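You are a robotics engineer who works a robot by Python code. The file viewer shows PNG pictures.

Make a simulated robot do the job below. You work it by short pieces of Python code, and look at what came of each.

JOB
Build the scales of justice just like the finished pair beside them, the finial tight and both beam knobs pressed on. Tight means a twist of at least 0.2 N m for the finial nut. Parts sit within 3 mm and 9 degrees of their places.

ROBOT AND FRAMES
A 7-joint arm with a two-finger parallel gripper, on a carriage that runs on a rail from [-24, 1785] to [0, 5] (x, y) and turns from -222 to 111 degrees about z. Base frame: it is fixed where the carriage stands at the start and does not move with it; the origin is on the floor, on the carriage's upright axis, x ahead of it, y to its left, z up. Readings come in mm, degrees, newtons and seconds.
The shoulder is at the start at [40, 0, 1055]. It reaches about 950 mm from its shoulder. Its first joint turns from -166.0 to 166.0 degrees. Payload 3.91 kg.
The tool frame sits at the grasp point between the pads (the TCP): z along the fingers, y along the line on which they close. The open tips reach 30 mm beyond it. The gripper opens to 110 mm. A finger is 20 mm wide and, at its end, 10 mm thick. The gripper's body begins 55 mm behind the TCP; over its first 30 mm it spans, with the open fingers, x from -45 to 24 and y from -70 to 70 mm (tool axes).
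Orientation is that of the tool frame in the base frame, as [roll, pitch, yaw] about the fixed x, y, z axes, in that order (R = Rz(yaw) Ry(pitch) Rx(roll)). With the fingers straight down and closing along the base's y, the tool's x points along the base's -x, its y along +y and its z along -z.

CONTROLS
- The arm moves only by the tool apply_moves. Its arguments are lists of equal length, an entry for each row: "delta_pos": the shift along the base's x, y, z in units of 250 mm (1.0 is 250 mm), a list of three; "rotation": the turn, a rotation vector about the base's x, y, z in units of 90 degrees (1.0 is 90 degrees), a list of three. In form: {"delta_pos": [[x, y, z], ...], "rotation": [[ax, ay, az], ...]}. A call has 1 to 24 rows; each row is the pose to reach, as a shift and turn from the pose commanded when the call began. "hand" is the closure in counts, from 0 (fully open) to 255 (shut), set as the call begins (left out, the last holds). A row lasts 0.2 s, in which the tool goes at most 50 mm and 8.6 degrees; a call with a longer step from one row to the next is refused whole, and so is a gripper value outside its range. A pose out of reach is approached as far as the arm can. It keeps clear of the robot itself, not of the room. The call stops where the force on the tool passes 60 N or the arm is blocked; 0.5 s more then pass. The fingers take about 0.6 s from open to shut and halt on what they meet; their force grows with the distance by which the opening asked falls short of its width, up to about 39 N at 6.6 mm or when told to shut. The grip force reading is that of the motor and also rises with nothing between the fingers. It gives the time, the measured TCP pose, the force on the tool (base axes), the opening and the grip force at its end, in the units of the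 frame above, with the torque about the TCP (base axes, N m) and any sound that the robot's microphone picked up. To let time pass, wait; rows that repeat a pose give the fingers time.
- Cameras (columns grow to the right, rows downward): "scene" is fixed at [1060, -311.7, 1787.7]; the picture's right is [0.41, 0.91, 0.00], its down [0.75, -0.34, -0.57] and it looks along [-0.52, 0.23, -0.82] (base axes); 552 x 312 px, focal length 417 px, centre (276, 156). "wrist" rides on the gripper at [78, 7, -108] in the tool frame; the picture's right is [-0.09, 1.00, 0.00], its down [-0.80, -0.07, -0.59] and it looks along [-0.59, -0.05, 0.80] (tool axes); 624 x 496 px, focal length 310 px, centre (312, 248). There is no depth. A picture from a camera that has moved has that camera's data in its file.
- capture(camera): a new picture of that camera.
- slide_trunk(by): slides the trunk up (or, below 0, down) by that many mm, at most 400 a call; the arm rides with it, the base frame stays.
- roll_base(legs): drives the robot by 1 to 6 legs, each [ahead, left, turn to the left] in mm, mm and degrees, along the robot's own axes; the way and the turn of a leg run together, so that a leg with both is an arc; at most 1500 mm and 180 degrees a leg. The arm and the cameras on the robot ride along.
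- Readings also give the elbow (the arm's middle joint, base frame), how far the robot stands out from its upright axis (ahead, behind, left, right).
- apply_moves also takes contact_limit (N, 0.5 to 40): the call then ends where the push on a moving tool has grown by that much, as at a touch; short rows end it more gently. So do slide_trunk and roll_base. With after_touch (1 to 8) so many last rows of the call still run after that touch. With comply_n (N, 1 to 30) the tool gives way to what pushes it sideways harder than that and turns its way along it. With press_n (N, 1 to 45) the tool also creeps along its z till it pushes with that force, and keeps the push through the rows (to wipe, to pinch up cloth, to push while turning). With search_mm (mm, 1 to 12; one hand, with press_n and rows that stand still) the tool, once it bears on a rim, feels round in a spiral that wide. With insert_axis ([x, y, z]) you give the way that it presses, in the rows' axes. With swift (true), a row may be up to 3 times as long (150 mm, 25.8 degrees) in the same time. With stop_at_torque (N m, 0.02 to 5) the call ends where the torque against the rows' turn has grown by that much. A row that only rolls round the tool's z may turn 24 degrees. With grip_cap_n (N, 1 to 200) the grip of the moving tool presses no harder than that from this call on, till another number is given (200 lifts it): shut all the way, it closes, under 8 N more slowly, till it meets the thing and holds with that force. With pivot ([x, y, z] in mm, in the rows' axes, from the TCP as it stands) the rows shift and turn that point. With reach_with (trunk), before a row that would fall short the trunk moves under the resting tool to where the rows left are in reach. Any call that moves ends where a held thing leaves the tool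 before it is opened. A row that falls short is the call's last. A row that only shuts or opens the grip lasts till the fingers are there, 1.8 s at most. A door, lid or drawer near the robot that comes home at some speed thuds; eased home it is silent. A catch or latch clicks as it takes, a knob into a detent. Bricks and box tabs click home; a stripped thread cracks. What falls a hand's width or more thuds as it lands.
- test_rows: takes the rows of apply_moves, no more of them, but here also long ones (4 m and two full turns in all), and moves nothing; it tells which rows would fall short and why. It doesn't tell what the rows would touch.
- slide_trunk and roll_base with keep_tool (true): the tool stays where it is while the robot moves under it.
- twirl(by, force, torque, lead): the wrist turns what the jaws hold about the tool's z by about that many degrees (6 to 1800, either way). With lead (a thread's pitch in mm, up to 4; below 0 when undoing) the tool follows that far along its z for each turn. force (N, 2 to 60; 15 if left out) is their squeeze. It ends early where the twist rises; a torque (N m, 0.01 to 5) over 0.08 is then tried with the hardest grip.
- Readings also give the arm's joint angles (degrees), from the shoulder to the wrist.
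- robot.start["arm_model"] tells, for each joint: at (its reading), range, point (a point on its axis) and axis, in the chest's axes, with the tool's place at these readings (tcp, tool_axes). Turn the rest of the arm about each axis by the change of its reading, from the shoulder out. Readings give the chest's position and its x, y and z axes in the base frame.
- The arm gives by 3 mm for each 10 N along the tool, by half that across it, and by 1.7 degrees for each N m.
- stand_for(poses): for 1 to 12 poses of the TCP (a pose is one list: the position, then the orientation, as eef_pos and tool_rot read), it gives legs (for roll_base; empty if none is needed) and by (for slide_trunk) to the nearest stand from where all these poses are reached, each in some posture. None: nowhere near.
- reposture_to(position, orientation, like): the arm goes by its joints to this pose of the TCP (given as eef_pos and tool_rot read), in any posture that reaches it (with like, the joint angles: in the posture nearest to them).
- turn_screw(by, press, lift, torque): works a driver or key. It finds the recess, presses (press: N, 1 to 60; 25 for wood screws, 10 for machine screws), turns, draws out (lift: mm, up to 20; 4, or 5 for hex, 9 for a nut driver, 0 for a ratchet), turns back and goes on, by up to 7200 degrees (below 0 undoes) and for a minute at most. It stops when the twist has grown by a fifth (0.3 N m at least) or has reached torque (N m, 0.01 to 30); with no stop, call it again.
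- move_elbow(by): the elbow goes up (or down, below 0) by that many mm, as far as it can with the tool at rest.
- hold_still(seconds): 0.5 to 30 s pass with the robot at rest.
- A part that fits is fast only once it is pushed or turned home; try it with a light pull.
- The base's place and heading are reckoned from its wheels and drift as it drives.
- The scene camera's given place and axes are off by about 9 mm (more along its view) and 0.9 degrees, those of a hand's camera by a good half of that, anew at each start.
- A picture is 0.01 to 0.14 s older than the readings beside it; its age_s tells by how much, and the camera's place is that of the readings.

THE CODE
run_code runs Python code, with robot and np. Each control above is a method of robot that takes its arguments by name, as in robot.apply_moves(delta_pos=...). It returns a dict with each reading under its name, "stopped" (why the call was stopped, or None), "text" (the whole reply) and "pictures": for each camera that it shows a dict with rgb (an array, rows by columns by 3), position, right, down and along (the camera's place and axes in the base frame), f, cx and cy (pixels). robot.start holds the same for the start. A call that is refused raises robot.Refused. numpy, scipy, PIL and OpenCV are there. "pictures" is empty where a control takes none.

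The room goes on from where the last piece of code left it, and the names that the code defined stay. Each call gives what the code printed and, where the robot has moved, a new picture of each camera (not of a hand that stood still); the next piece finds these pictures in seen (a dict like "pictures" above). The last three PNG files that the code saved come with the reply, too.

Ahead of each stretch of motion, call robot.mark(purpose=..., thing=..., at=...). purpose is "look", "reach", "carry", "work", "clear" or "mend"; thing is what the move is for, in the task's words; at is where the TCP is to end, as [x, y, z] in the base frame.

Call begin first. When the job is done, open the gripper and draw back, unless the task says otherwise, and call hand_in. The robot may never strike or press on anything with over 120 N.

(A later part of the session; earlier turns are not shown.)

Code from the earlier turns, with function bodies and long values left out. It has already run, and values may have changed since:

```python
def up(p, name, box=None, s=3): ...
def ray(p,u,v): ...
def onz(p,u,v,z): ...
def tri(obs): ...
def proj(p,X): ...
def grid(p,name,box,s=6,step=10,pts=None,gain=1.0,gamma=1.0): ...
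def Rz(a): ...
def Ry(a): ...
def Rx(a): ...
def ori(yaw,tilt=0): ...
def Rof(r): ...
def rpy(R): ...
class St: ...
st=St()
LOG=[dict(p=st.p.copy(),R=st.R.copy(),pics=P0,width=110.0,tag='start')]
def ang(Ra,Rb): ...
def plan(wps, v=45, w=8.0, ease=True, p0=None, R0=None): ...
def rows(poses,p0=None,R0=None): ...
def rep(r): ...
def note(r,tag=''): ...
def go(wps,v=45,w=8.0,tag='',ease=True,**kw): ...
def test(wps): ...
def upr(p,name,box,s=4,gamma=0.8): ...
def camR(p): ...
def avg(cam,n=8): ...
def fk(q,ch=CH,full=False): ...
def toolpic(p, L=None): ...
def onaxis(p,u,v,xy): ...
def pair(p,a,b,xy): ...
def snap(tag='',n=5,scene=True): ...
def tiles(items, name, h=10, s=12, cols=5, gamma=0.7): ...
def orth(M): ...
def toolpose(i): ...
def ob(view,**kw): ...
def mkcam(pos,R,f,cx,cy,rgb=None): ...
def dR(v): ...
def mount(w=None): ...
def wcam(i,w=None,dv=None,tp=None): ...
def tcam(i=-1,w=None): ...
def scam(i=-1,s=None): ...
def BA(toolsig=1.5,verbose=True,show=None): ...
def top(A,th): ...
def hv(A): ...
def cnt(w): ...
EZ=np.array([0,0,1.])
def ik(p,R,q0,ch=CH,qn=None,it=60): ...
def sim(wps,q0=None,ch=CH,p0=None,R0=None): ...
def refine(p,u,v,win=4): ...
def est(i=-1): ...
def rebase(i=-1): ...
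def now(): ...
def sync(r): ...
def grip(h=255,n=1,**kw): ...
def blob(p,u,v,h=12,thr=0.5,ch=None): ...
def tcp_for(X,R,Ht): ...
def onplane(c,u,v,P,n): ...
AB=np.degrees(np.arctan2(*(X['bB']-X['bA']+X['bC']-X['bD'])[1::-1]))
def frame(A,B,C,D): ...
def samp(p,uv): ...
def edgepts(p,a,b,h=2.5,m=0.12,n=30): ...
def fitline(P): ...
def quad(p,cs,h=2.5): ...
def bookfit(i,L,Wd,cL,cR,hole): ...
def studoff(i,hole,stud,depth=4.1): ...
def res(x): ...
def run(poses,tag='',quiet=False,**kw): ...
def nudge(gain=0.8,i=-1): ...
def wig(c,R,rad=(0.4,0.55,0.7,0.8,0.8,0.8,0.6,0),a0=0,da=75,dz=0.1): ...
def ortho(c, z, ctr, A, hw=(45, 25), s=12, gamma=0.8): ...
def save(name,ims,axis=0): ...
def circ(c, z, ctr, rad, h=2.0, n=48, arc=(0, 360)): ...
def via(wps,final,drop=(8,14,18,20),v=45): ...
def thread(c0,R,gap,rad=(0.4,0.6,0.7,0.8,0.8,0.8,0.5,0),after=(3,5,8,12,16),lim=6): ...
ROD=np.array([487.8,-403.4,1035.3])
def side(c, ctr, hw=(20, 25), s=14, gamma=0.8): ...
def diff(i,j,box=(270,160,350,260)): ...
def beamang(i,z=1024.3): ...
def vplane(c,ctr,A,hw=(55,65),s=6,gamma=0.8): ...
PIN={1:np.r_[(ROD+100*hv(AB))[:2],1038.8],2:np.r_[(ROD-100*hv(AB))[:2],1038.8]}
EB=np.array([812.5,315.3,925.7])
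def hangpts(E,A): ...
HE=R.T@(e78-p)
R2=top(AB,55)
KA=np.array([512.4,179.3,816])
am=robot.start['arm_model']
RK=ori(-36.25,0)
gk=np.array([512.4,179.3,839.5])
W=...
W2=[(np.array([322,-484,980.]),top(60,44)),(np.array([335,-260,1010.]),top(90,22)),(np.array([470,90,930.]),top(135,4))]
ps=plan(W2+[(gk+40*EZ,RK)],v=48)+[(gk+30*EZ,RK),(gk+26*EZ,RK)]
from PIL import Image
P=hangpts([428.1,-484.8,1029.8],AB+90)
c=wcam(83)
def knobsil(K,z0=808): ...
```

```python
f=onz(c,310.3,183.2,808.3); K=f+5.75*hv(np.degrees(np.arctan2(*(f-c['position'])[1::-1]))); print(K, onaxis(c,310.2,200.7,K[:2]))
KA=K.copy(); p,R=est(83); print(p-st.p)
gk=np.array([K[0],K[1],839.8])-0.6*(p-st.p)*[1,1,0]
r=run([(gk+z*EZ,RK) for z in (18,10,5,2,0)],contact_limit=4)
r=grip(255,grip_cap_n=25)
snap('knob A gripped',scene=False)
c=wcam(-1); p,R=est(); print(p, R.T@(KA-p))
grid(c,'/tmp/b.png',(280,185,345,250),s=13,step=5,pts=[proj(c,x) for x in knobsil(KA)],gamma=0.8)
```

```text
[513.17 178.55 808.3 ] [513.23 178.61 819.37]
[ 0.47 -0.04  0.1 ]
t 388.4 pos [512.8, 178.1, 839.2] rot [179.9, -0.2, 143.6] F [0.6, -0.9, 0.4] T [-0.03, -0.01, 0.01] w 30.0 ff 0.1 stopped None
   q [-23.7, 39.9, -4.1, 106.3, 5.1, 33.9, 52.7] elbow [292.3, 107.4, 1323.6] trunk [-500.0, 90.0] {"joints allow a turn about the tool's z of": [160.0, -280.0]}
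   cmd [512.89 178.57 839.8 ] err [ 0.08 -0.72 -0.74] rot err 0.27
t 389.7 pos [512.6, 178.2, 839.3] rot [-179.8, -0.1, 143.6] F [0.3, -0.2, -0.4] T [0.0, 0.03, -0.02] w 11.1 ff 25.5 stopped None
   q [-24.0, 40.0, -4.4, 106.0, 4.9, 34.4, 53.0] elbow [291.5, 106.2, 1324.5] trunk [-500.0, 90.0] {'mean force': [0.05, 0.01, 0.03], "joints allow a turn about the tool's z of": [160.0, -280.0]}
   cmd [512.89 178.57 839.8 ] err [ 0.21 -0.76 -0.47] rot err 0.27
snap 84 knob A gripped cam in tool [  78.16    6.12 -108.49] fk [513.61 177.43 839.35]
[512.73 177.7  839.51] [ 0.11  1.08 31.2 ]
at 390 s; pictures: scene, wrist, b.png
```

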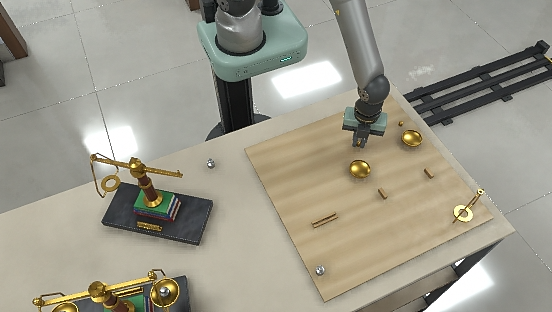

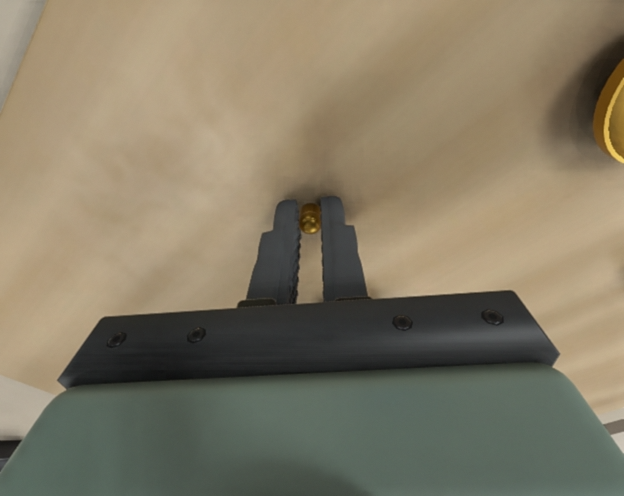

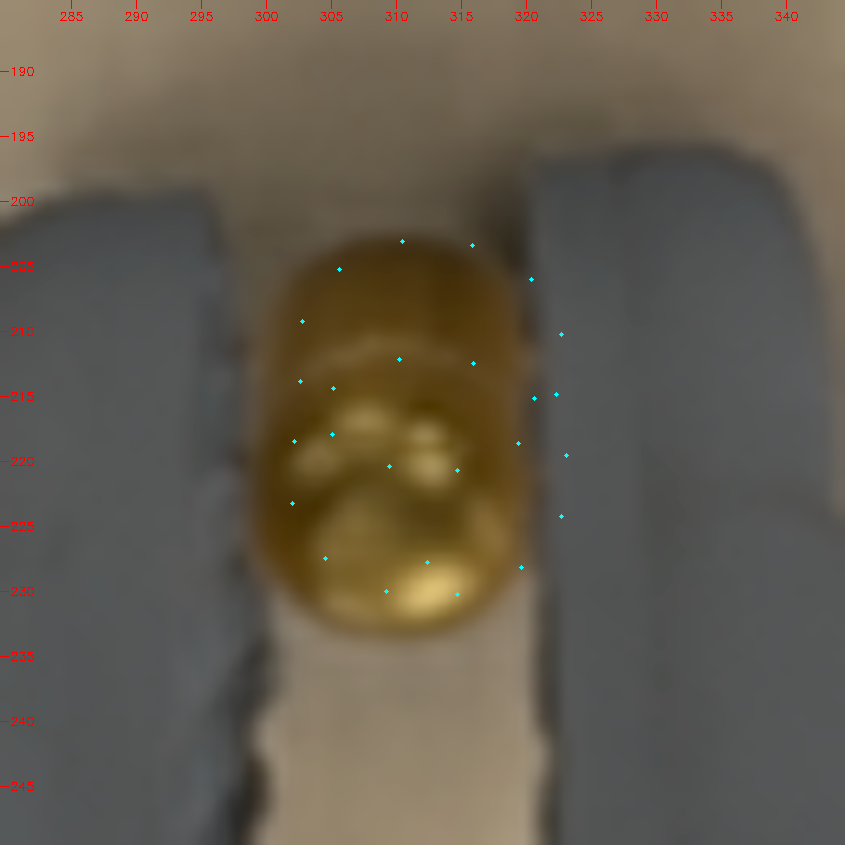

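```python
f=onz(c,309.8,202.4,808.3); K=f+5.6*hv(np.degrees(np.arctan2(*(f-c['position'])[1::-1]))); HK=R.T@(K-p); print(HK)
PIN[2]=np.array([428.1,-484.8,1038.8])
pk=tcp_for([428.1,-484.8,1029.8],RK,HK); print(pk)
robot.mark(purpose='carry',thing='first beam knob',at=[float(x) for x in pk])
W=[(st.p+40*EZ,RK),(np.array([440,-120,1060.]),RK),(np.array([415,-400,1112.]),RK),(pk+42*EZ,RK)]
test(W)
ps=plan(W,v=48)+[(pk+z*EZ,RK) for z in (32,25,21,20)]
r=run(ps)
snap('knob A over pin 2')
c=wcam(-1); p,R=est(); Kb=p+R@HK; print(Kb)
pts=[PIN[2],np.r_[PIN[2][:2],1029.8],np.r_[Kb[:2],1038.8],np.r_[Kb[:2],1029.8]]
print([np.round(proj(c,x),1) for x in pts])
grid(c,'/tmp/b.png',(275,165,345,240),s=13,step=5,pts=[proj(c,x) for x in pts[2:]]+[proj(c,x) for x in knobsil(Kb,Kb[2])[:12]],gamma=0.8)
```

```text
[ 0.61 -0.52 31.21]
[ 428.9  -484.74 1061.01]
every row is in reach
t 394.5 pos [428.3, -484.7, 1080.3] rot [180.0, -0.1, 143.6] F [-0.8, 0.3, 0.0] T [0.01, 0.0, -0.02] w 11.0 ff 25.4 stopped None
   q [39.1, 39.1, -22.1, 65.9, 14.1, 77.6, -23.4] elbow [237.9, -177.6, 1325.3] trunk [-500.0, 90.0] {"joints allow a turn about the tool's z of": [210.0, -160.0]}
   cmd [ 428.9  -484.74 1081.01] err [-0.8   0.18 -0.95] rot err 0.18
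snap 85 knob A over pin 2 cam in tool [  78.63    5.78 -110.86] fk [ 427.89 -484.43 1079.83]
[ 426.93 -484.91 1049.92]
[array([311.3, 203.1]), array([311.4, 195.8]), array([309.7, 201.8]), array([309.9, 194.5])]
at 395 s; pictures: scene, wrist, b.png
```

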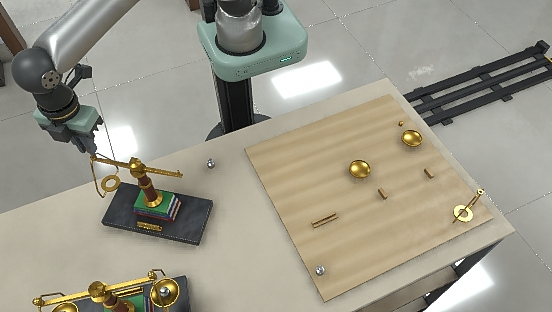

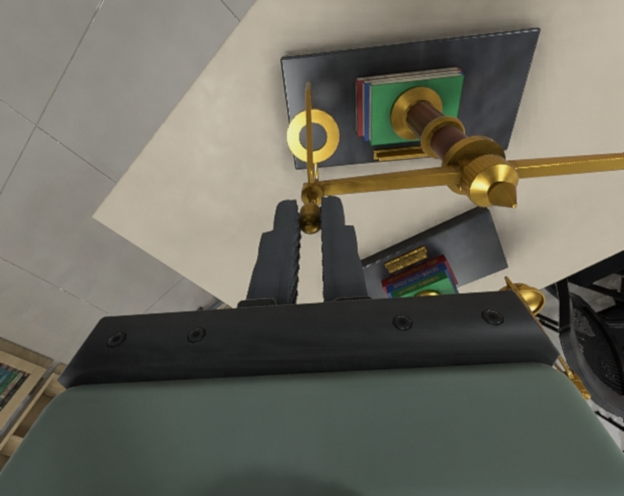

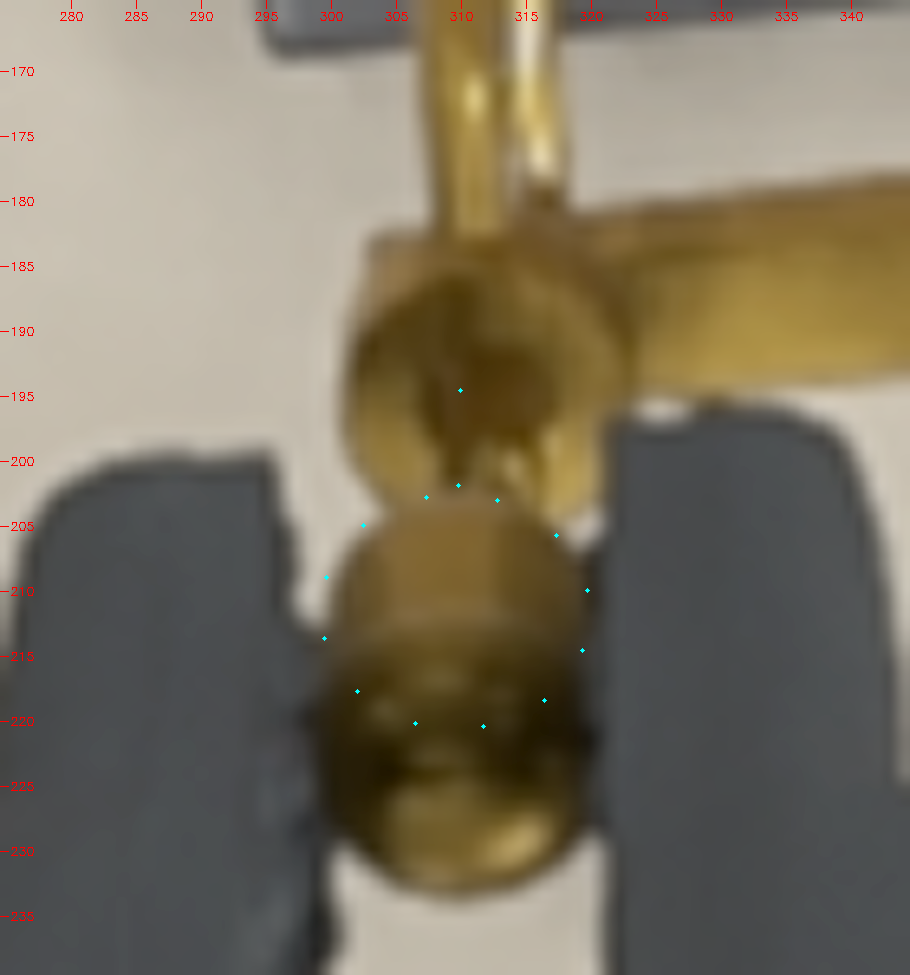

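```python
def ab(x): return np.array([x@hv(AB),x@hv(AB+90),x[2]])
print('eye',ab(circ(c,1029.8,Kb[:2]+1.3*hv(AB)[:2],7,h=1.5,arc=(200,310))[0]-Kb))
print('eye c',ab(onz(c,312.3,195.5,1029.8)-Kb),'pin top',ab(onz(c,313.3,202.5,1038.8)-Kb))
print('beam far top edge',ab(onz(c,335,194.7,1024.3)-Kb),'near bottom',ab(onz(c,335,179,1018.3)-Kb),'beam end',ab(onz(c,302.7,184,1020)-Kb))
print('model PIN',ab(PIN[2]-Kb))
im=c['rgb'][178:212,296:330].astype(float); im=np.clip((im/200)**0.7*255,0,255).astype(np.uint8)
Image.fromarray(im).resize((34*24,34*24),Image.LANCZOS).save('/tmp/a.png')
# the rod and the far pin in the same picture
grid(c,'/tmp/b.png',(280,130,624,230),s=4,step=20,pts=[proj(c,x) for x in [np.r_[ROD[:2],1061],np.r_[ROD[:2],1024.3]]+[np.r_[(ROD+a*hv(AB)+s*3.75*hv(AB+90))[:2],z] for a in (-90,-60,-30,30,60) for s,z in ((-1,1024.3),(1,1024.3),(1,1018.3))]],gamma=0.8)
```

```text
eye [  2.86  -0.99 -20.12]
eye c [  1.34  -0.75 -20.12] pin top [  1.95  -0.61 -11.12]
beam far top edge [ 14.75  -4.34 -25.62] near bottom [ 15.5    3.1  -31.62] beam end [ -4.22   2.55 -29.92]
model PIN [  0.78  -0.87 -11.12]
at 395 s; pictures: a.png, b.png
```

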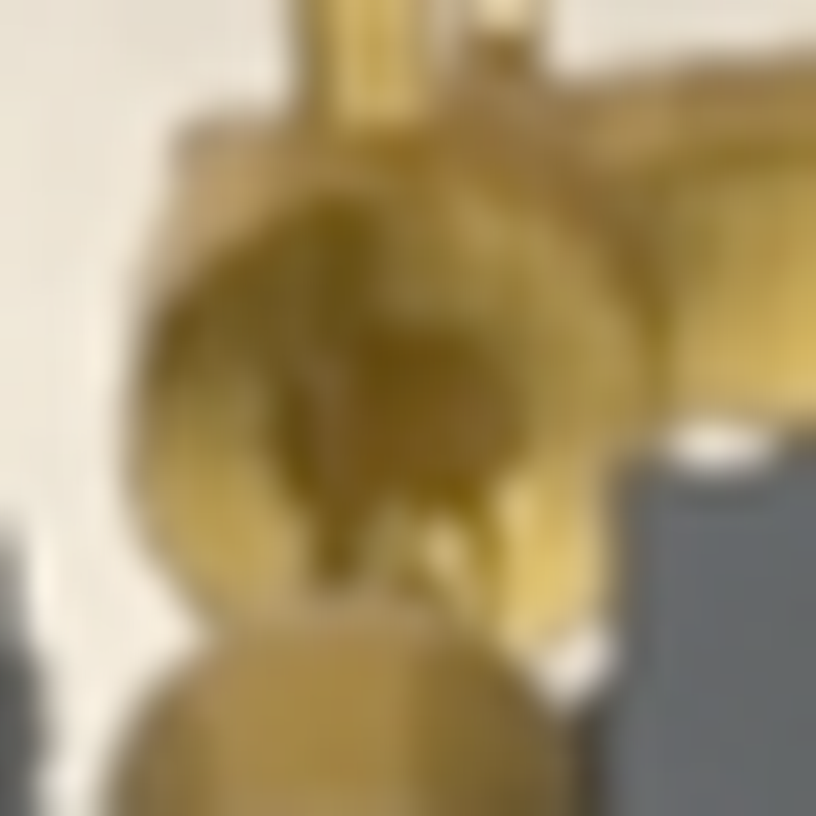

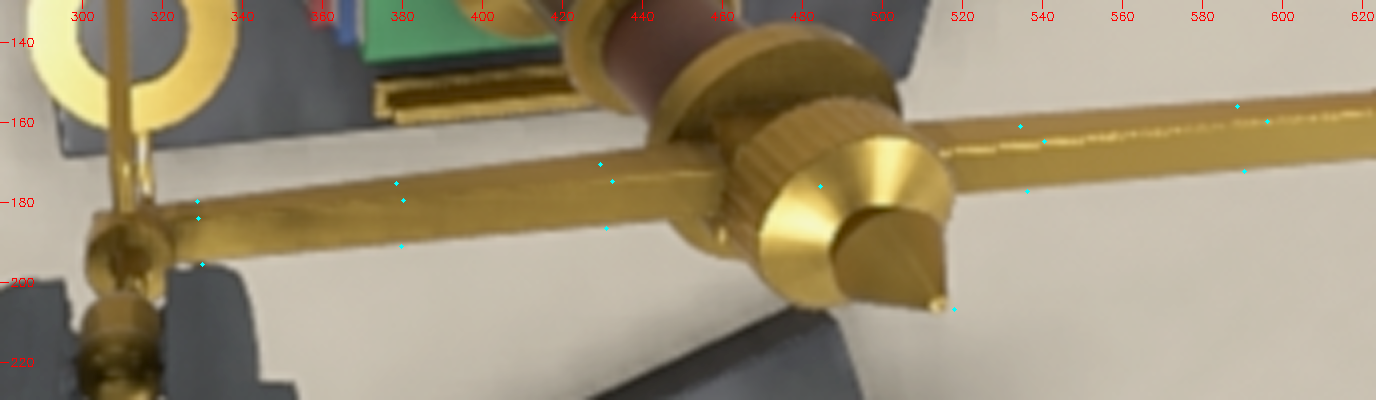

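```python
d=1.7*hv(AB)-0.6*hv(AB+90)
TGT=Kb+d; TGT[2]=1038.8
p0=st.p+0.8*d
ps=[(p0-EZ*z,RK) for z in (2,5,8,9.5,10.5,11.5,12.5,13.5,15,16.5,18,19.5)]
r=run(ps,contact_limit=3)
snap('knob A touch',scene=False)
c=wcam(-1); p,R=est(); Kb=p+R@HK; print(Kb, ab(TGT-Kb))
grid(c,'/tmp/b.png',(275,165,345,240),s=13,step=5,pts=[proj(c,x) for x in [np.r_[Kb[:2],1029.8]]]+[proj(c,x) for x in knobsil(Kb,Kb[2])[:12]],gamma=0.8)
```

```text
t 397.2 pos [429.7, -483.7, 1061.5] rot [180.0, -0.1, 143.6] F [-0.9, -1.3, -0.6] T [-0.04, 0.02, 0.01] w 11.0 ff 25.5 stopped None
   q [38.8, 39.8, -21.9, 68.0, 14.2, 74.8, -23.5] elbow [242.3, -180.9, 1326.4] trunk [-500.0, 90.0] {"joints allow a turn about the tool's z of": [220.0, -170.0]}
   cmd [ 430.09 -483.93 1061.51] err [-0.49  0.01 -1.08] rot err 0.18
snap 86 knob A touch cam in tool [  78.2     5.72 -107.96] fk [ 429.5  -484.15 1059.37]
[ 428.54 -484.15 1029.58] [0.14 0.24 9.22]
at 397 s; pictures: scene, wrist, b.png
```

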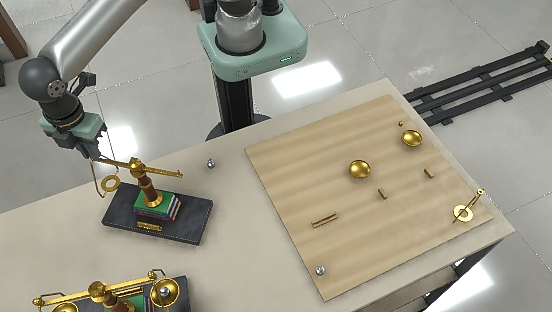

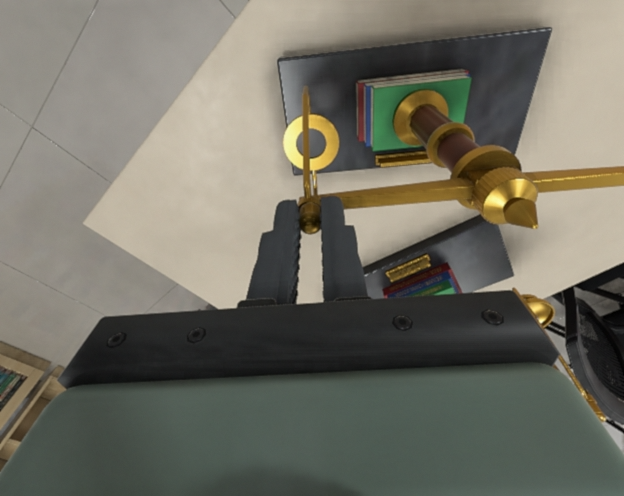

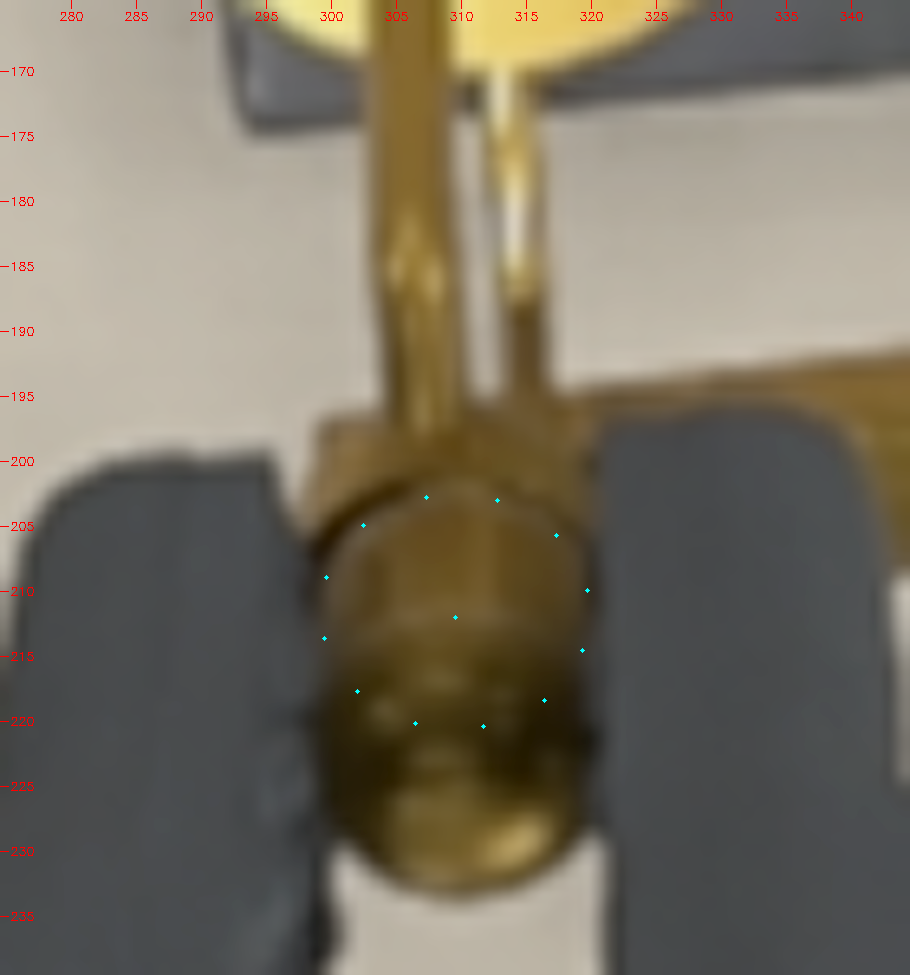

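```python
c=wcam(85)
print([np.round(ab(onz(c,u,v,821.4)-ROD),1) for u,v in ((283,58),(294,168),(539,29))])
robot.mark(purpose='work',thing='first beam knob',at=[float(x) for x in st.p-3*EZ])
p0=st.p.copy()
r=run([(p0-EZ*z,RK) for z in np.arange(0.8,8.1,0.8)],contact_limit=14)
print(r['text'])
snap('knob A pressed',scene=False)
c=wcam(-1); p,R=est(); Kb=p+R@HK; print(Kb)
grid(c,'/tmp/b.png',(275,165,345,240),s=13,step=5,pts=[proj(c,x) for x in knobsil(Kb,Kb[2])[:12]],gamma=0.8)
```

```text
[array([-126.1,   53.9, -213.9]), array([-130.7,  -64.6, -213.9]), array([ 127.4,   52.8, -213.9])]
t 399.4 pos [428.6, -484.4, 1060.7] rot [179.9, 0.2, 143.8] F [-0.1, -0.2, 13.0] T [0.1, -0.01, -0.03] w 11.0 ff 25.9 stopped None
   q [38.9, 39.8, -21.8, 68.1, 14.3, 74.4, -23.6] elbow [244.9, -177.6, 1325.1] trunk [-500.0, 90.0] {"joints allow a turn about the tool's z of": [220.0, -170.0], 'heard': 'snap'}
   cmd [ 430.09 -483.93 1053.51] err [-1.07 -0.51  6.2 ] rot err 0.23
t: 399.4
eef_pos: [428.6, -484.4, 1060.7]
tool_rot: [179.9, 0.2, 143.8]
contact_force: [-0.1, -0.2, 13.0]
wrist_torque: [0.1, -0.01, -0.03]
width: 11.0
finger_force: 25.9
joint angles: [38.9, 39.8, -21.8, 68.1, 14.3, 74.4, -23.6]
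elbow: [244.9, -177.6, 1325.1]
joints allow a turn about the tool's z of: [220.0, -170.0]
trunk travel left (down, up): [-500.0, 90.0]
robot x, y, heading: [1.9, -1.1, -0.0]
stands out: [482.0, 209.0, 1996.0, 544.0]
chest position: [0.1, 0.7, 1054.2]
chest axes: [[1.0, 0.0, 0.0005], [0.0, 1.0, -0.0005], [-0.0005, 0.0005, 1.0]]
heard: snap
snap 87 knob A pressed cam in tool [  78.1     7.69 -107.16] fk [ 429.44 -484.48 1058.72]
[ 428.22 -484.52 1028.59]
at 399 s; pictures: scene, wrist, b.png
```

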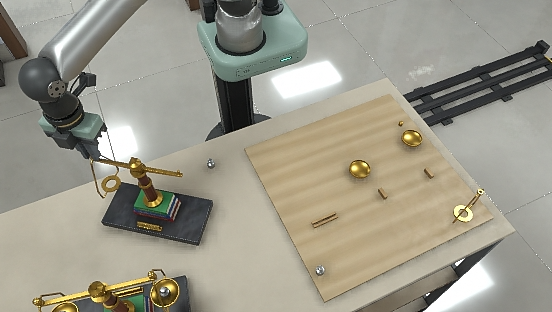

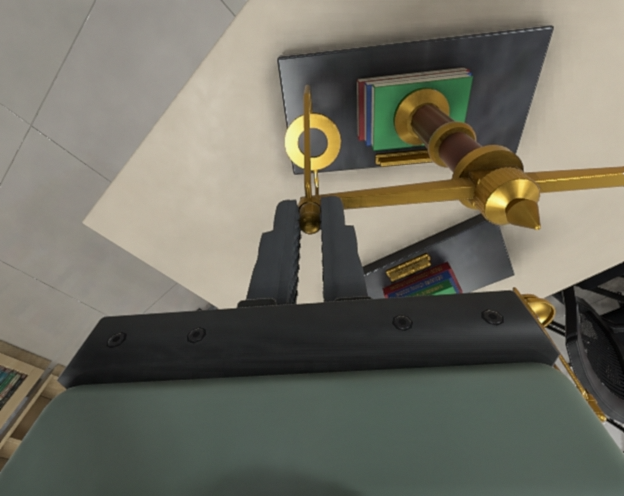

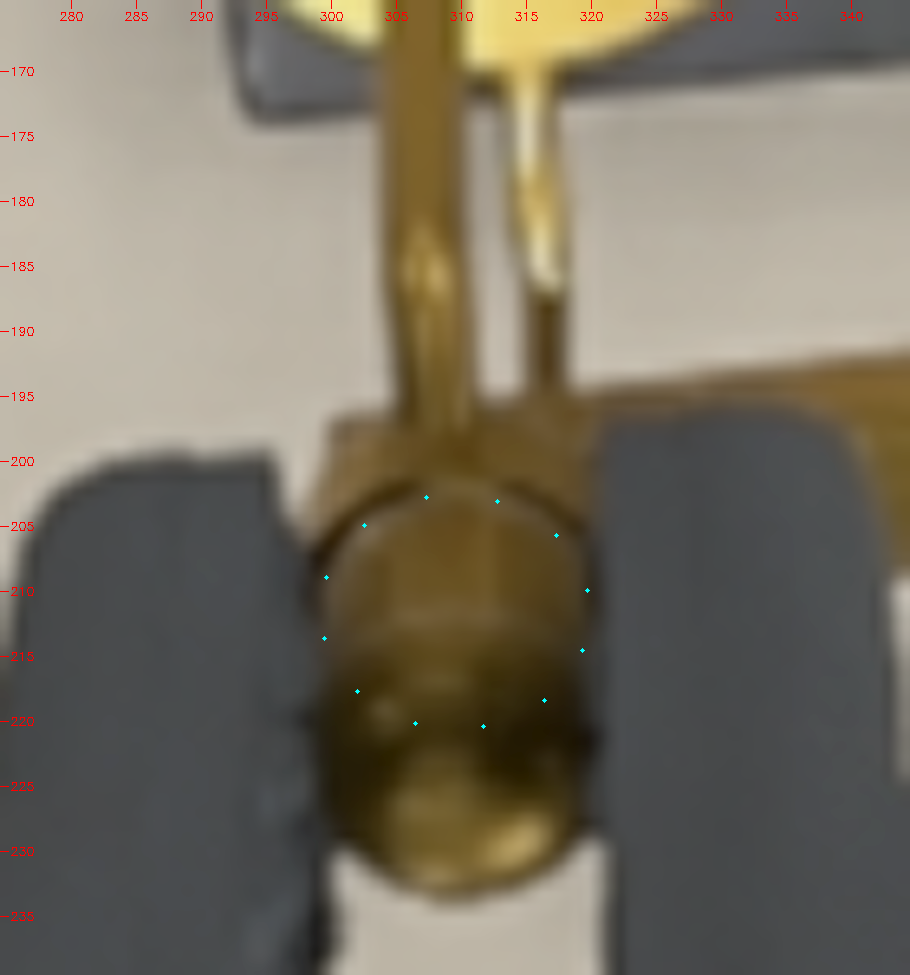

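```python
p1=st.p.copy()
r=run([(np.array([p1[0]-0.4,p1[1]-0.3,z]),RK) for z in (1057.5,1061,1062.3,1062.3,1062.3)])
snap('knob A pulled',scene=False)
c=wcam(-1); p,R=est(); Kb=p+R@HK; print(Kb)
grid(c,'/tmp/b.png',(275,165,345,240),s=10,step=5,pts=[proj(c,x) for x in knobsil(Kb,Kb[2])[:12]],gamma=0.8)
```

```text
t 400.5 pos [430.0, -484.1, 1061.1] rot [-179.9, -0.1, 143.7] F [-0.3, -0.5, -2.1] T [-0.04, -0.01, 0.01] w 11.0 ff 25.3 stopped None
   q [38.9, 39.8, -21.8, 67.9, 14.2, 74.8, -23.5] elbow [240.4, -182.8, 1323.5] trunk [-500.0, 90.0] {'mean force': [-0.34, -0.04, -1.98], "joints allow a turn about the tool's z of": [220.0, -170.0]}
   cmd [ 429.69 -484.23 1062.3 ] err [ 0.15 -0.07 -1.84] rot err 0.15
snap 88 knob A pulled cam in tool [  79.04    6.66 -107.67] fk [ 429.67 -484.5  1059.82]
[ 428.77 -484.25 1029.42]
at 401 s; pictures: scene, wrist, b.png
```

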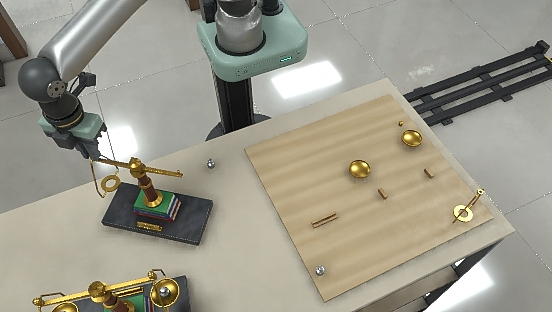

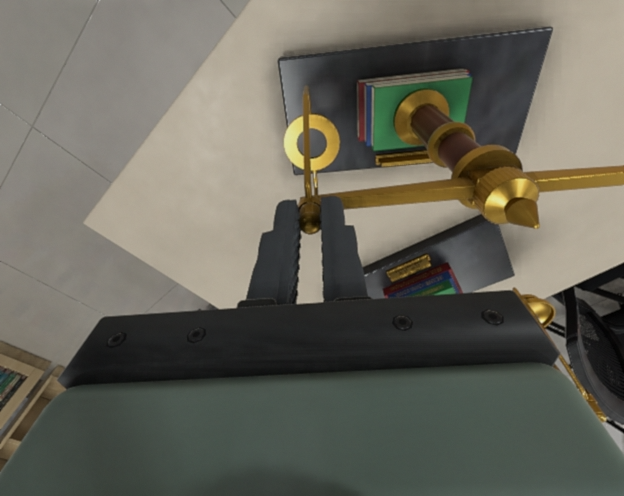

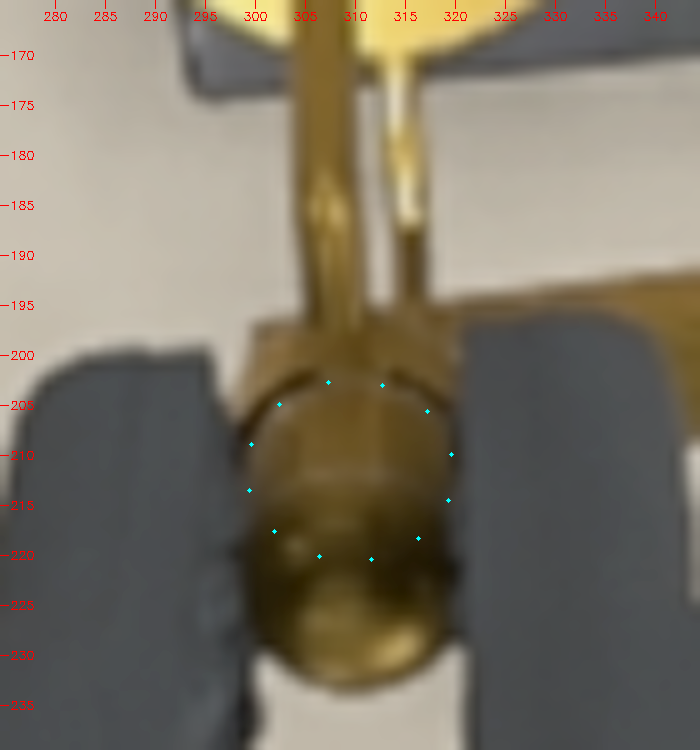

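```python
AHB=16; RhB=top(AHB,55); gB=np.array([EB[0],EB[1],841.0])-11*hv(AHB)
R1=top(233.75,55); ph1=tcp_for([547,-322.75,1029.8],R1,HE)
pre=gB+32*EZ-47*hv(AHB)
up=(st.p+35*EZ,st.R)
cands={
'a':[up,(np.array([470,-250,1110.]),top(190,10)),(np.array([580,0,1060.]),top(270,28)),(np.array([690,200,960.]),top(335,45)),(pre,RhB),(gB,RhB)],
'b':[up,(np.array([470,-250,1110.]),top(200,20)),(np.array([560,0,1060.]),top(280,45)),(np.array([670,200,960.]),top(340,58)),(pre,RhB),(gB,RhB)],
}
for k,W in cands.items():
    print(k); sim(W); test(W)
    ps=plan(W,v=70,w=14); print(len(ps)); test(ps[:24])
```

```text
a
[ 430. -484. 1097.] q [ 43.  38. -14.  64.   9.  79. -20.] err 0.0 elbow [ 225. -187. 1333.] wrist [ 430. -484. 1302.]
[ 470. -250. 1110.] q [ 28.  21.   0.  88.  -6.  79. -36.] err 0.0 elbow [ 193.  -81. 1396.] wrist [ 505. -244. 1312.]
[ 580.    0. 1060.] q [ -6.  28.   6.  90. -32.  72. -66.] err 0.0 elbow [ 251.   25. 1373.] wrist [ 580.   96. 1241.]
[690. 200. 960.] q [-25.  42.   2.  89. -67.  38. -77.] err 0.0 elbow [ 296.  123. 1312.] wrist [ 559.  261. 1105.]
[757. 299. 873.] q [ -14.   58.   16.   81. -136.   20.  -49.] err 0.0 elbow [ 369.   95. 1225.] wrist [595. 253. 991.]
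[802. 312. 841.] q [ -20.   67.    7.   66. -129.   12.  -51.] err 0.0 elbow [ 380.  131. 1171.] wrist [640. 266. 959.]
would fall short: row 4, 5 (row 4: joint 7 at its end (1 is at the shoulder); short by 6.0 mm and 9.0 degrees; another posture of the arm reaches the last pose; with reach_with the robot looks for a place from which the rows are in reach)
20
would fall short: row 15, 16 (row 15: joint 7 at its end (1 is at the shoulder); short by 2.0 mm and 13.0 degrees; another posture of the arm reaches the last pose; with reach_with the robot looks for a place from which the rows are in reach)
b
[ 430. -484. 1097.] q [ 43.  38. -14.  64.   9.  79. -20.] err 0.0 elbow [ 225. -187. 1333.] wrist [ 430. -484. 1302.]
[ 470. -250. 1110.] q [ 26.  25.   2.  85. -14.  86. -41.] err 0.0 elbow [ 214.  -82. 1386.] wrist [ 536. -226. 1303.]
[ 560.    0. 1060.] q [-12.  26.   6. 100. -51.  71. -59.] err 0.0 elbow [ 235.   44. 1382.] wrist [ 535.  143. 1205.]
[670. 200. 960.] q [-28.  40.   2. 100. -99.  41. -49.] err 0.0 elbow [ 283.  128. 1321.] wrist [ 507.  259. 1069.]
[757. 299. 873.] q [ -18.   57.   11.   81. -140.   18.  -42.] err 0.0 elbow [ 363.  110. 1228.] wrist [595. 253. 991.]
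[802. 312. 841.] q [ -23.   67.    3.   66. -133.   10.  -44.] err 0.0 elbow [ 376.  141. 1172.] wrist [640. 266. 959.]
every row is in reach
20
every row is in reach
at 401 s; pictures: scene, wrist
```

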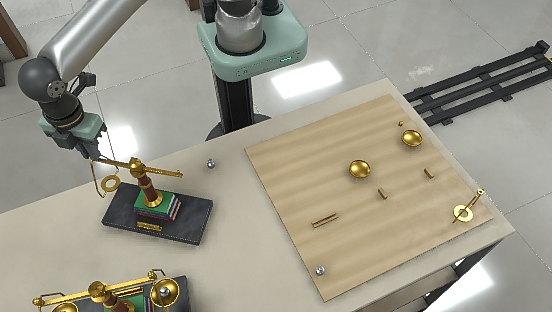

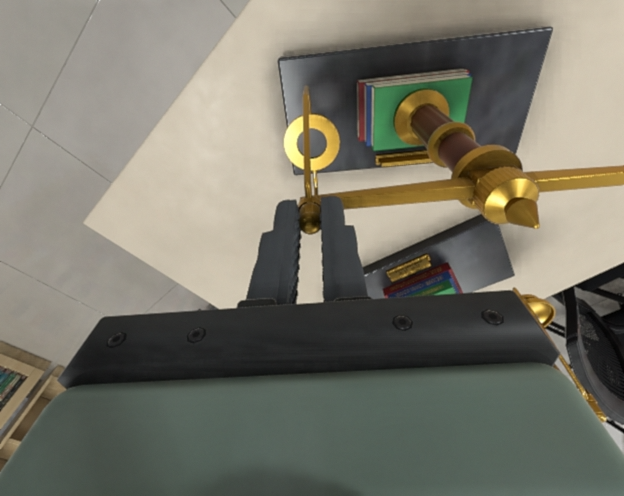

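```python
Wb=[up,(np.array([470,-250,1110.]),top(200,22)),(np.array([555,0,1060.]),top(278,48)),(np.array([665,190,960.]),top(336,60)),(pre,RhB),(gB,RhB)]
back=[(gB+45*EZ-10*hv(AHB),RhB),(np.array([690,190,950.]),top(338,58)),(np.array([650,-20,985.]),top(288,56)),(np.array([605,-215,978.]),top(245,55)),(ph1+28*EZ+40*hv(AB),R1),(ph1+28*EZ,R1),(ph1,R1)]
sim(Wb+back); test(Wb+back)
ps=plan(Wb+back,v=140,w=22); print(len(ps)); test(ps[:24])
```

```text
[ 430. -484. 1097.] q [ 43.  38. -14.  64.   9.  79. -20.] err 0.0 elbow [ 225. -187. 1333.] wrist [ 430. -484. 1302.]
[ 470. -250. 1110.] q [ 25.  25.   1.  84. -16.  87. -41.] err 0.0 elbow [ 219.  -82. 1383.] wrist [ 542. -224. 1300.]
[ 555.    0. 1060.] q [-13.  26.   5. 100. -52.  74. -55.] err 0.0 elbow [ 238.   49. 1379.] wrist [ 534.  151. 1197.]
[665. 190. 960.] q [-28.  41.   2. 101. -98.  46. -46.] err 0.0 elbow [ 284.  131. 1319.] wrist [ 503.  262. 1062.]
[757. 299. 873.] q [ -18.   57.   11.   81. -140.   18.  -42.] err 0.0 elbow [ 363.  111. 1229.] wrist [595. 253. 991.]
[802. 312. 841.] q [ -23.   67.    2.   66. -133.   10.  -44.] err 0.0 elbow [ 376.  141. 1172.] wrist [640. 266. 959.]
[792. 310. 886.] q [ -24.   60.   -0.   70. -131.    8.  -44.] err 0.0 elbow [ 359.  143. 1210.] wrist [ 631.  263. 1004.]
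[690. 190. 950.] q [-29.  43.  -2.  96. -96.  39. -50.] err 0.0 elbow [ 292.  139. 1307.] wrist [ 529.  255. 1059.]
[650. -20. 985.] q [-16.  42.  -2.  90. -64.  65. -55.] err 0.0 elbow [ 313.   75. 1313.] wrist [ 597.  142. 1100.]
[ 605. -215.  978.] q [  3.  51.  -4.  73. -48.  83. -53.] err 0.0 elbow [ 359.  -21. 1265.] wrist [ 676.  -63. 1096.]
[ 577. -281.  973.] q [ 11.  54.  -4.  69. -46.  87. -52.] err 0.0 elbow [ 362.  -64. 1251.] wrist [ 676. -146. 1090.]
[ 553. -314.  973.] q [ 14.  51.  -3.  73. -49.  83. -52.] err 0.0 elbow [ 350.  -81. 1264.] wrist [ 653. -178. 1090.]
[ 553. -314.  945.] q [ 15.  54.  -2.  74. -49.  82. -50.] err 0.0 elbow [ 357.  -86. 1250.] wrist [ 653. -178. 1062.]
every row is in reach
20
every row is in reach
at 401 s; pictures: scene, wrist
```

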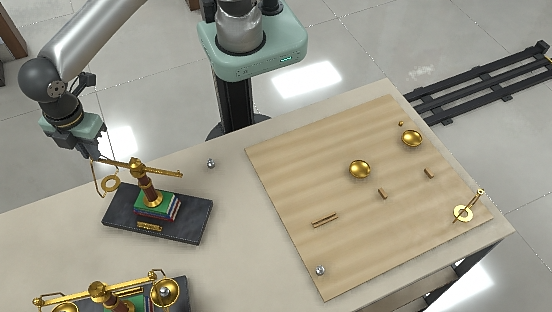

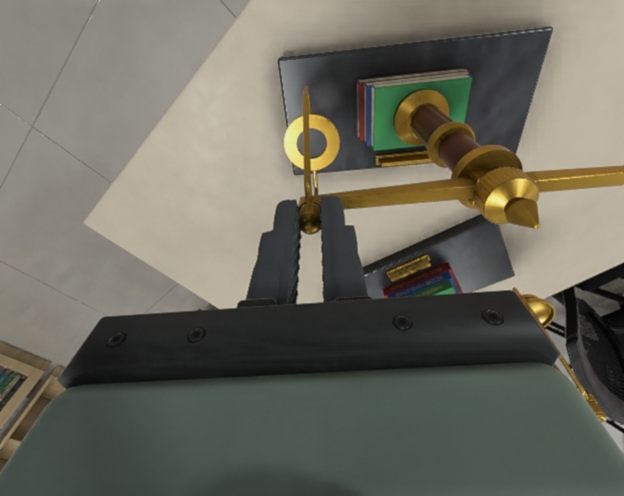

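```python
up=(st.p+42*EZ,st.R)
robot.mark(purpose='clear',thing='first beam knob',at=[float(x) for x in up[0]])
r=grip(cnt(28))
r=go([up],v=30)
snap('knob A released')
robot.mark(purpose='reach',thing='second hanger',at=[float(x) for x in gB])
r=go([(np.array([455,-250,1118.]),top(200,22))]+Wb[2:5],hand=cnt(108),v=48)
snap('pre hanger B')
c=wcam(-2); grid(c,'/tmp/a.png',(250,60,400,220),s=6,gamma=0.8)
```

```text
t 401.1 pos [428.8, -484.7, 1062.6] rot [-179.9, -0.1, 143.7] F [-0.8, -0.2, -0.7] T [0.0, -0.02, 0.01] w 28.0 ff 0.0 stopped None
   q [38.9, 39.7, -21.8, 67.8, 14.1, 75.0, -23.4] elbow [241.0, -180.6, 1324.7] trunk [-500.0, 90.0] {'mean force': [0.16, 0.14, -0.7], "joints allow a turn about the tool's z of": [220.0, -170.0]}
   cmd [ 429.69 -484.23 1062.3 ] err [-0.6  -0.29 -0.21] rot err 0.15
t 402.0 pos [429.9, -486.2, 1103.5] rot [-179.9, -0.1, 143.7] F [0.0, 0.0, 0.1] T [0.01, -0.01, 0.02] w 28.0 ff 0.1 stopped None
   q [39.5, 38.9, -22.0, 62.3, 13.7, 81.0, -22.8] elbow [238.9, -179.6, 1325.4] trunk [-500.0, 90.0] {"joints allow a turn about the tool's z of": [210.0, -160.0]}
   cmd [ 429.69 -484.23 1104.3 ] err [ 0.29 -1.87 -0.64] rot err 0.15
snap 89 knob A released cam in tool [  78.27    6.11 -108.07] fk [ 430.05 -486.   1103.82]
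t 409.2 pos [756.0, 299.0, 871.5] rot [179.7, -55.1, 16.2] F [-0.4, 0.4, -1.1] T [0.0, 0.01, -0.06] w 108.1 ff 0.1 stopped None
   q [-18.8, 57.4, 9.0, 80.7, -141.1, 17.2, -39.5] elbow [361.6, 115.3, 1229.0] trunk [-500.0, 90.0] {"joints allow a turn about the tool's z of": [310.0, -160.0]}
   cmd [756.75 299.31 873.  ] err [-0.6   0.44 -0.87] rot err 0.20
snap 90 pre hanger B cam in tool [  78.02    7.94 -110.45] fk [756.3  300.51 872.76]
at 409 s; pictures: scene, wrist, a.png
```

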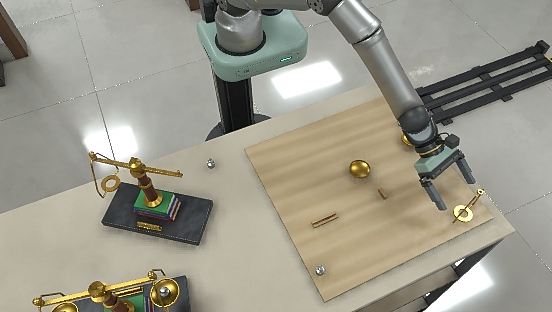

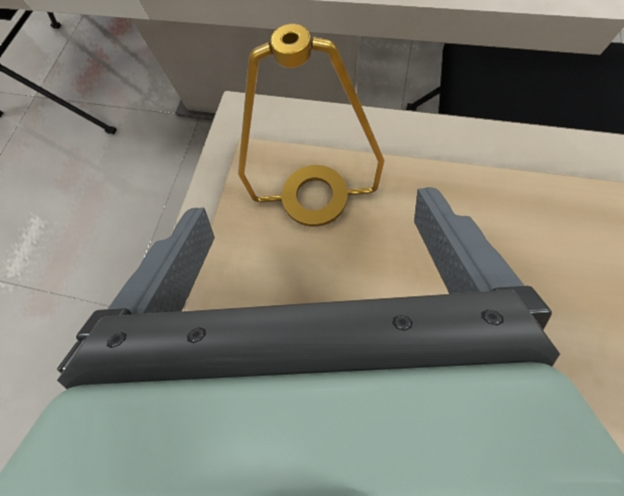

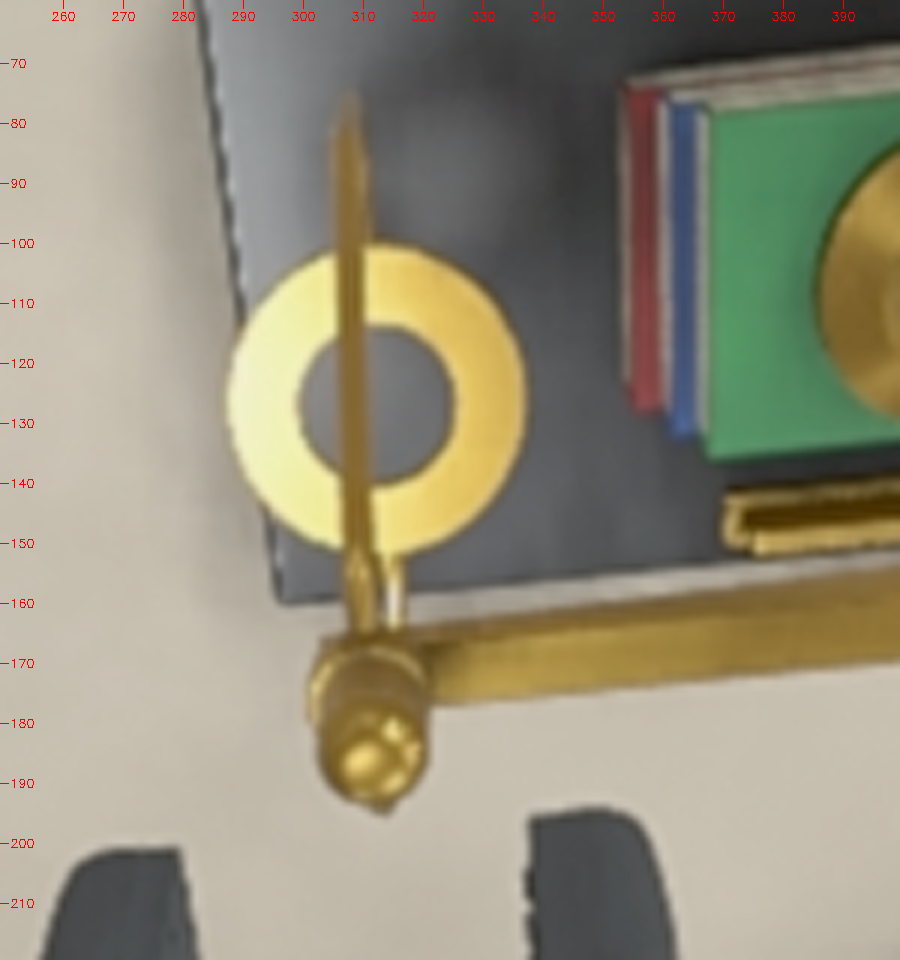

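```python
c=wcam(89)
a=onz(c,307.5,76,914.4+33.7); b=onz(c,315,158,914.4); rc=circ(c,916.6,PIN[2][:2],12.6,h=3)[0]
print('hanger A: knee',ab(a-rc),'far spoke',ab(b-rc),'ring',ab(rc-PIN[2]))
c=wcam(90)
e=circ(c,925.7,EB[:2],2.8,h=2.5); r1=circ(c,812.5,EB[:2],12.6,h=4); print(e,r1)
P=hangpts(e[0],106)
grid(c,'/tmp/a.png',(220,10,400,240),s=5,pts=[proj(c,x) for x in P])
```

```text
hanger A: knee [ 1.07 46.75 31.5 ] far spoke [ -0.3  -30.19  -2.2 ] ring [  -0.21   -0.69 -122.2 ]
(array([813.61, 315.25, 925.7 ]), np.float64(2.8456728096986943), 48, 0.06694746046255085) (array([813.59, 315.64, 812.5 ]), np.float64(12.448168372825362), 48, 0.17778829238104432)
at 409 s; pictures: a.png
```

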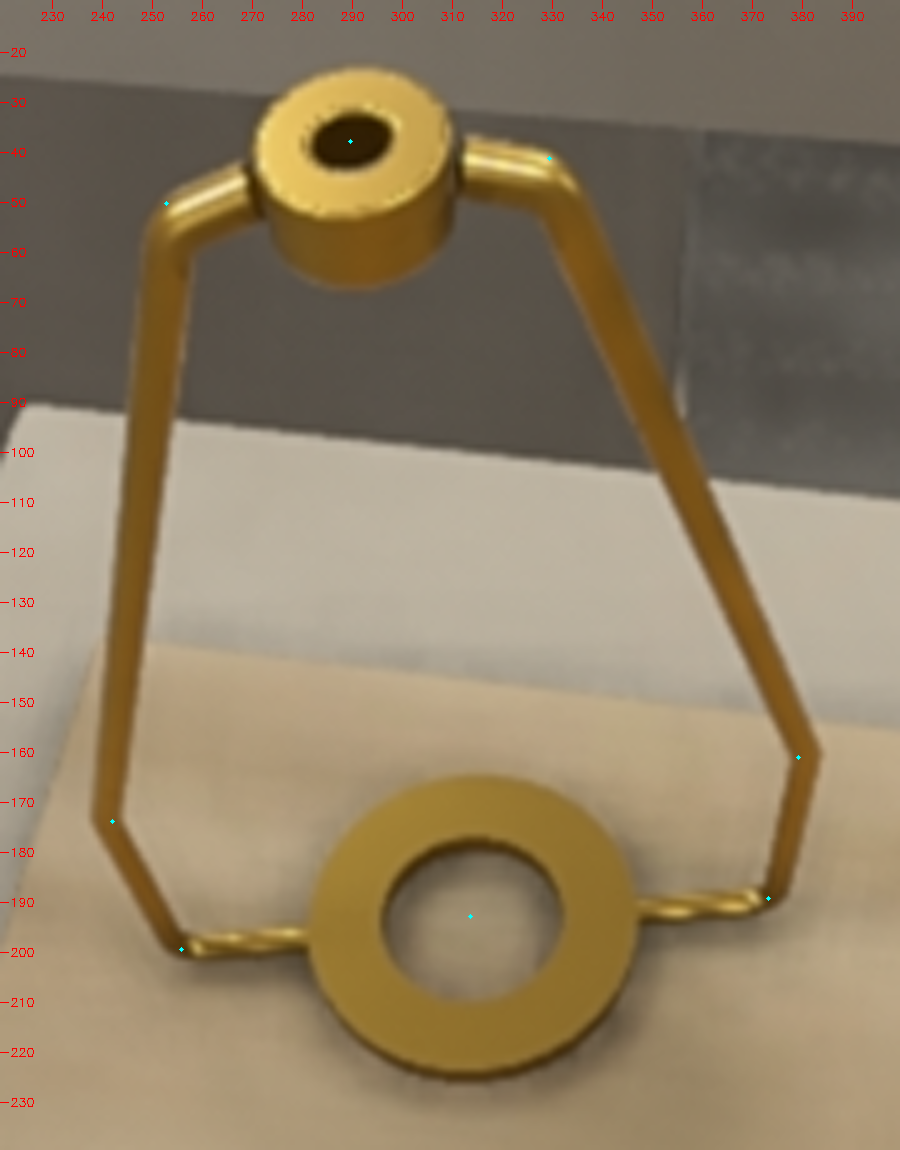

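```python
k1=onz(c,241,173.5,844); k2=onz(c,380.7,160.5,844); d=k1-k2; AHB=np.degrees(np.arctan2(d[1],d[0]))-90; print(AHB,(k1+k2)/2)
EB=np.array([813.6,315.4,925.7]); RhB=top(AHB,55); gB=np.array([EB[0],EB[1],841.3])-11*hv(AHB)
r=go([(gB-18*hv(AHB)+6*EZ,RhB),(gB,RhB)],v=25,contact_limit=4)
assert not r['stopped']
p,R=now() if False else (None,None)
snap('at hanger B',scene=False)
c=wcam(-1); p,R=est(); e=circ(c,925.7,EB[:2],2.8,h=2)[0]; print(e,R.T@(e-p))
if abs((R.T@(e-p))[1])<2.5:
    r=grip(255,grip_cap_n=20)
    snap('hanger B gripped',scene=False)
    c=wcam(-1); p,R=est(); e=circ(c,925.7,EB[:2],2.8,h=2)[0]; r1=circ(c,812.5,EB[:2],12.6,h=3)[0]; print(e,r1,R.T@(e-p),R.T@EZ)
```

```text
16.05530191528611 [813.91 315.2  844.  ]
t 412.0 pos [802.5, 311.4, 840.8] rot [179.9, -55.1, 16.0] F [1.1, -0.9, 0.0] T [0.03, 0.01, 0.01] w 108.1 ff 0.2 stopped None
   q [-22.8, 66.7, 1.8, 65.3, -133.8, 10.1, -42.8] elbow [373.7, 146.7, 1172.7] trunk [-500.0, 90.0] {"joints allow a turn about the tool's z of": [310.0, -170.0]}
   cmd [803.03 312.36 841.3 ] err [-0.18 -0.68 -0.08] rot err 0.18
snap 91 at hanger B cam in tool [  77.75    7.03 -108.75] fk [803.19 311.95 841.64]
[813.54 314.11 925.7 ] [ 75.81   0.62 -39.06]
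t 413.8 pos [802.5, 312.7, 841.0] rot [179.8, -55.1, 16.0] F [0.5, 0.0, 0.0] T [0.0, -0.02, -0.05] w 86.8 ff 18.9 stopped None
   q [-23.0, 66.7, 1.8, 65.3, -133.7, 10.2, -42.9] elbow [373.7, 146.7, 1172.7] trunk [-500.0, 90.0] {'mean force': [0.06, -0.1, -0.19], "joints allow a turn about the tool's z of": [310.0, -170.0]}
   cmd [803.03 312.36 841.3 ] err [-0.68  1.18  0.11] rot err 0.27
snap 92 hanger B gripped cam in tool [  77.23    7.58 -108.62] fk [802.21 314.37 841.82]
[812.91 316.53 925.7 ] [813.19 316.58 812.5 ] [ 75.81  -0.24 -39.04] [ 0.82  0.   -0.57]
at 414 s; pictures: scene, wrist
```

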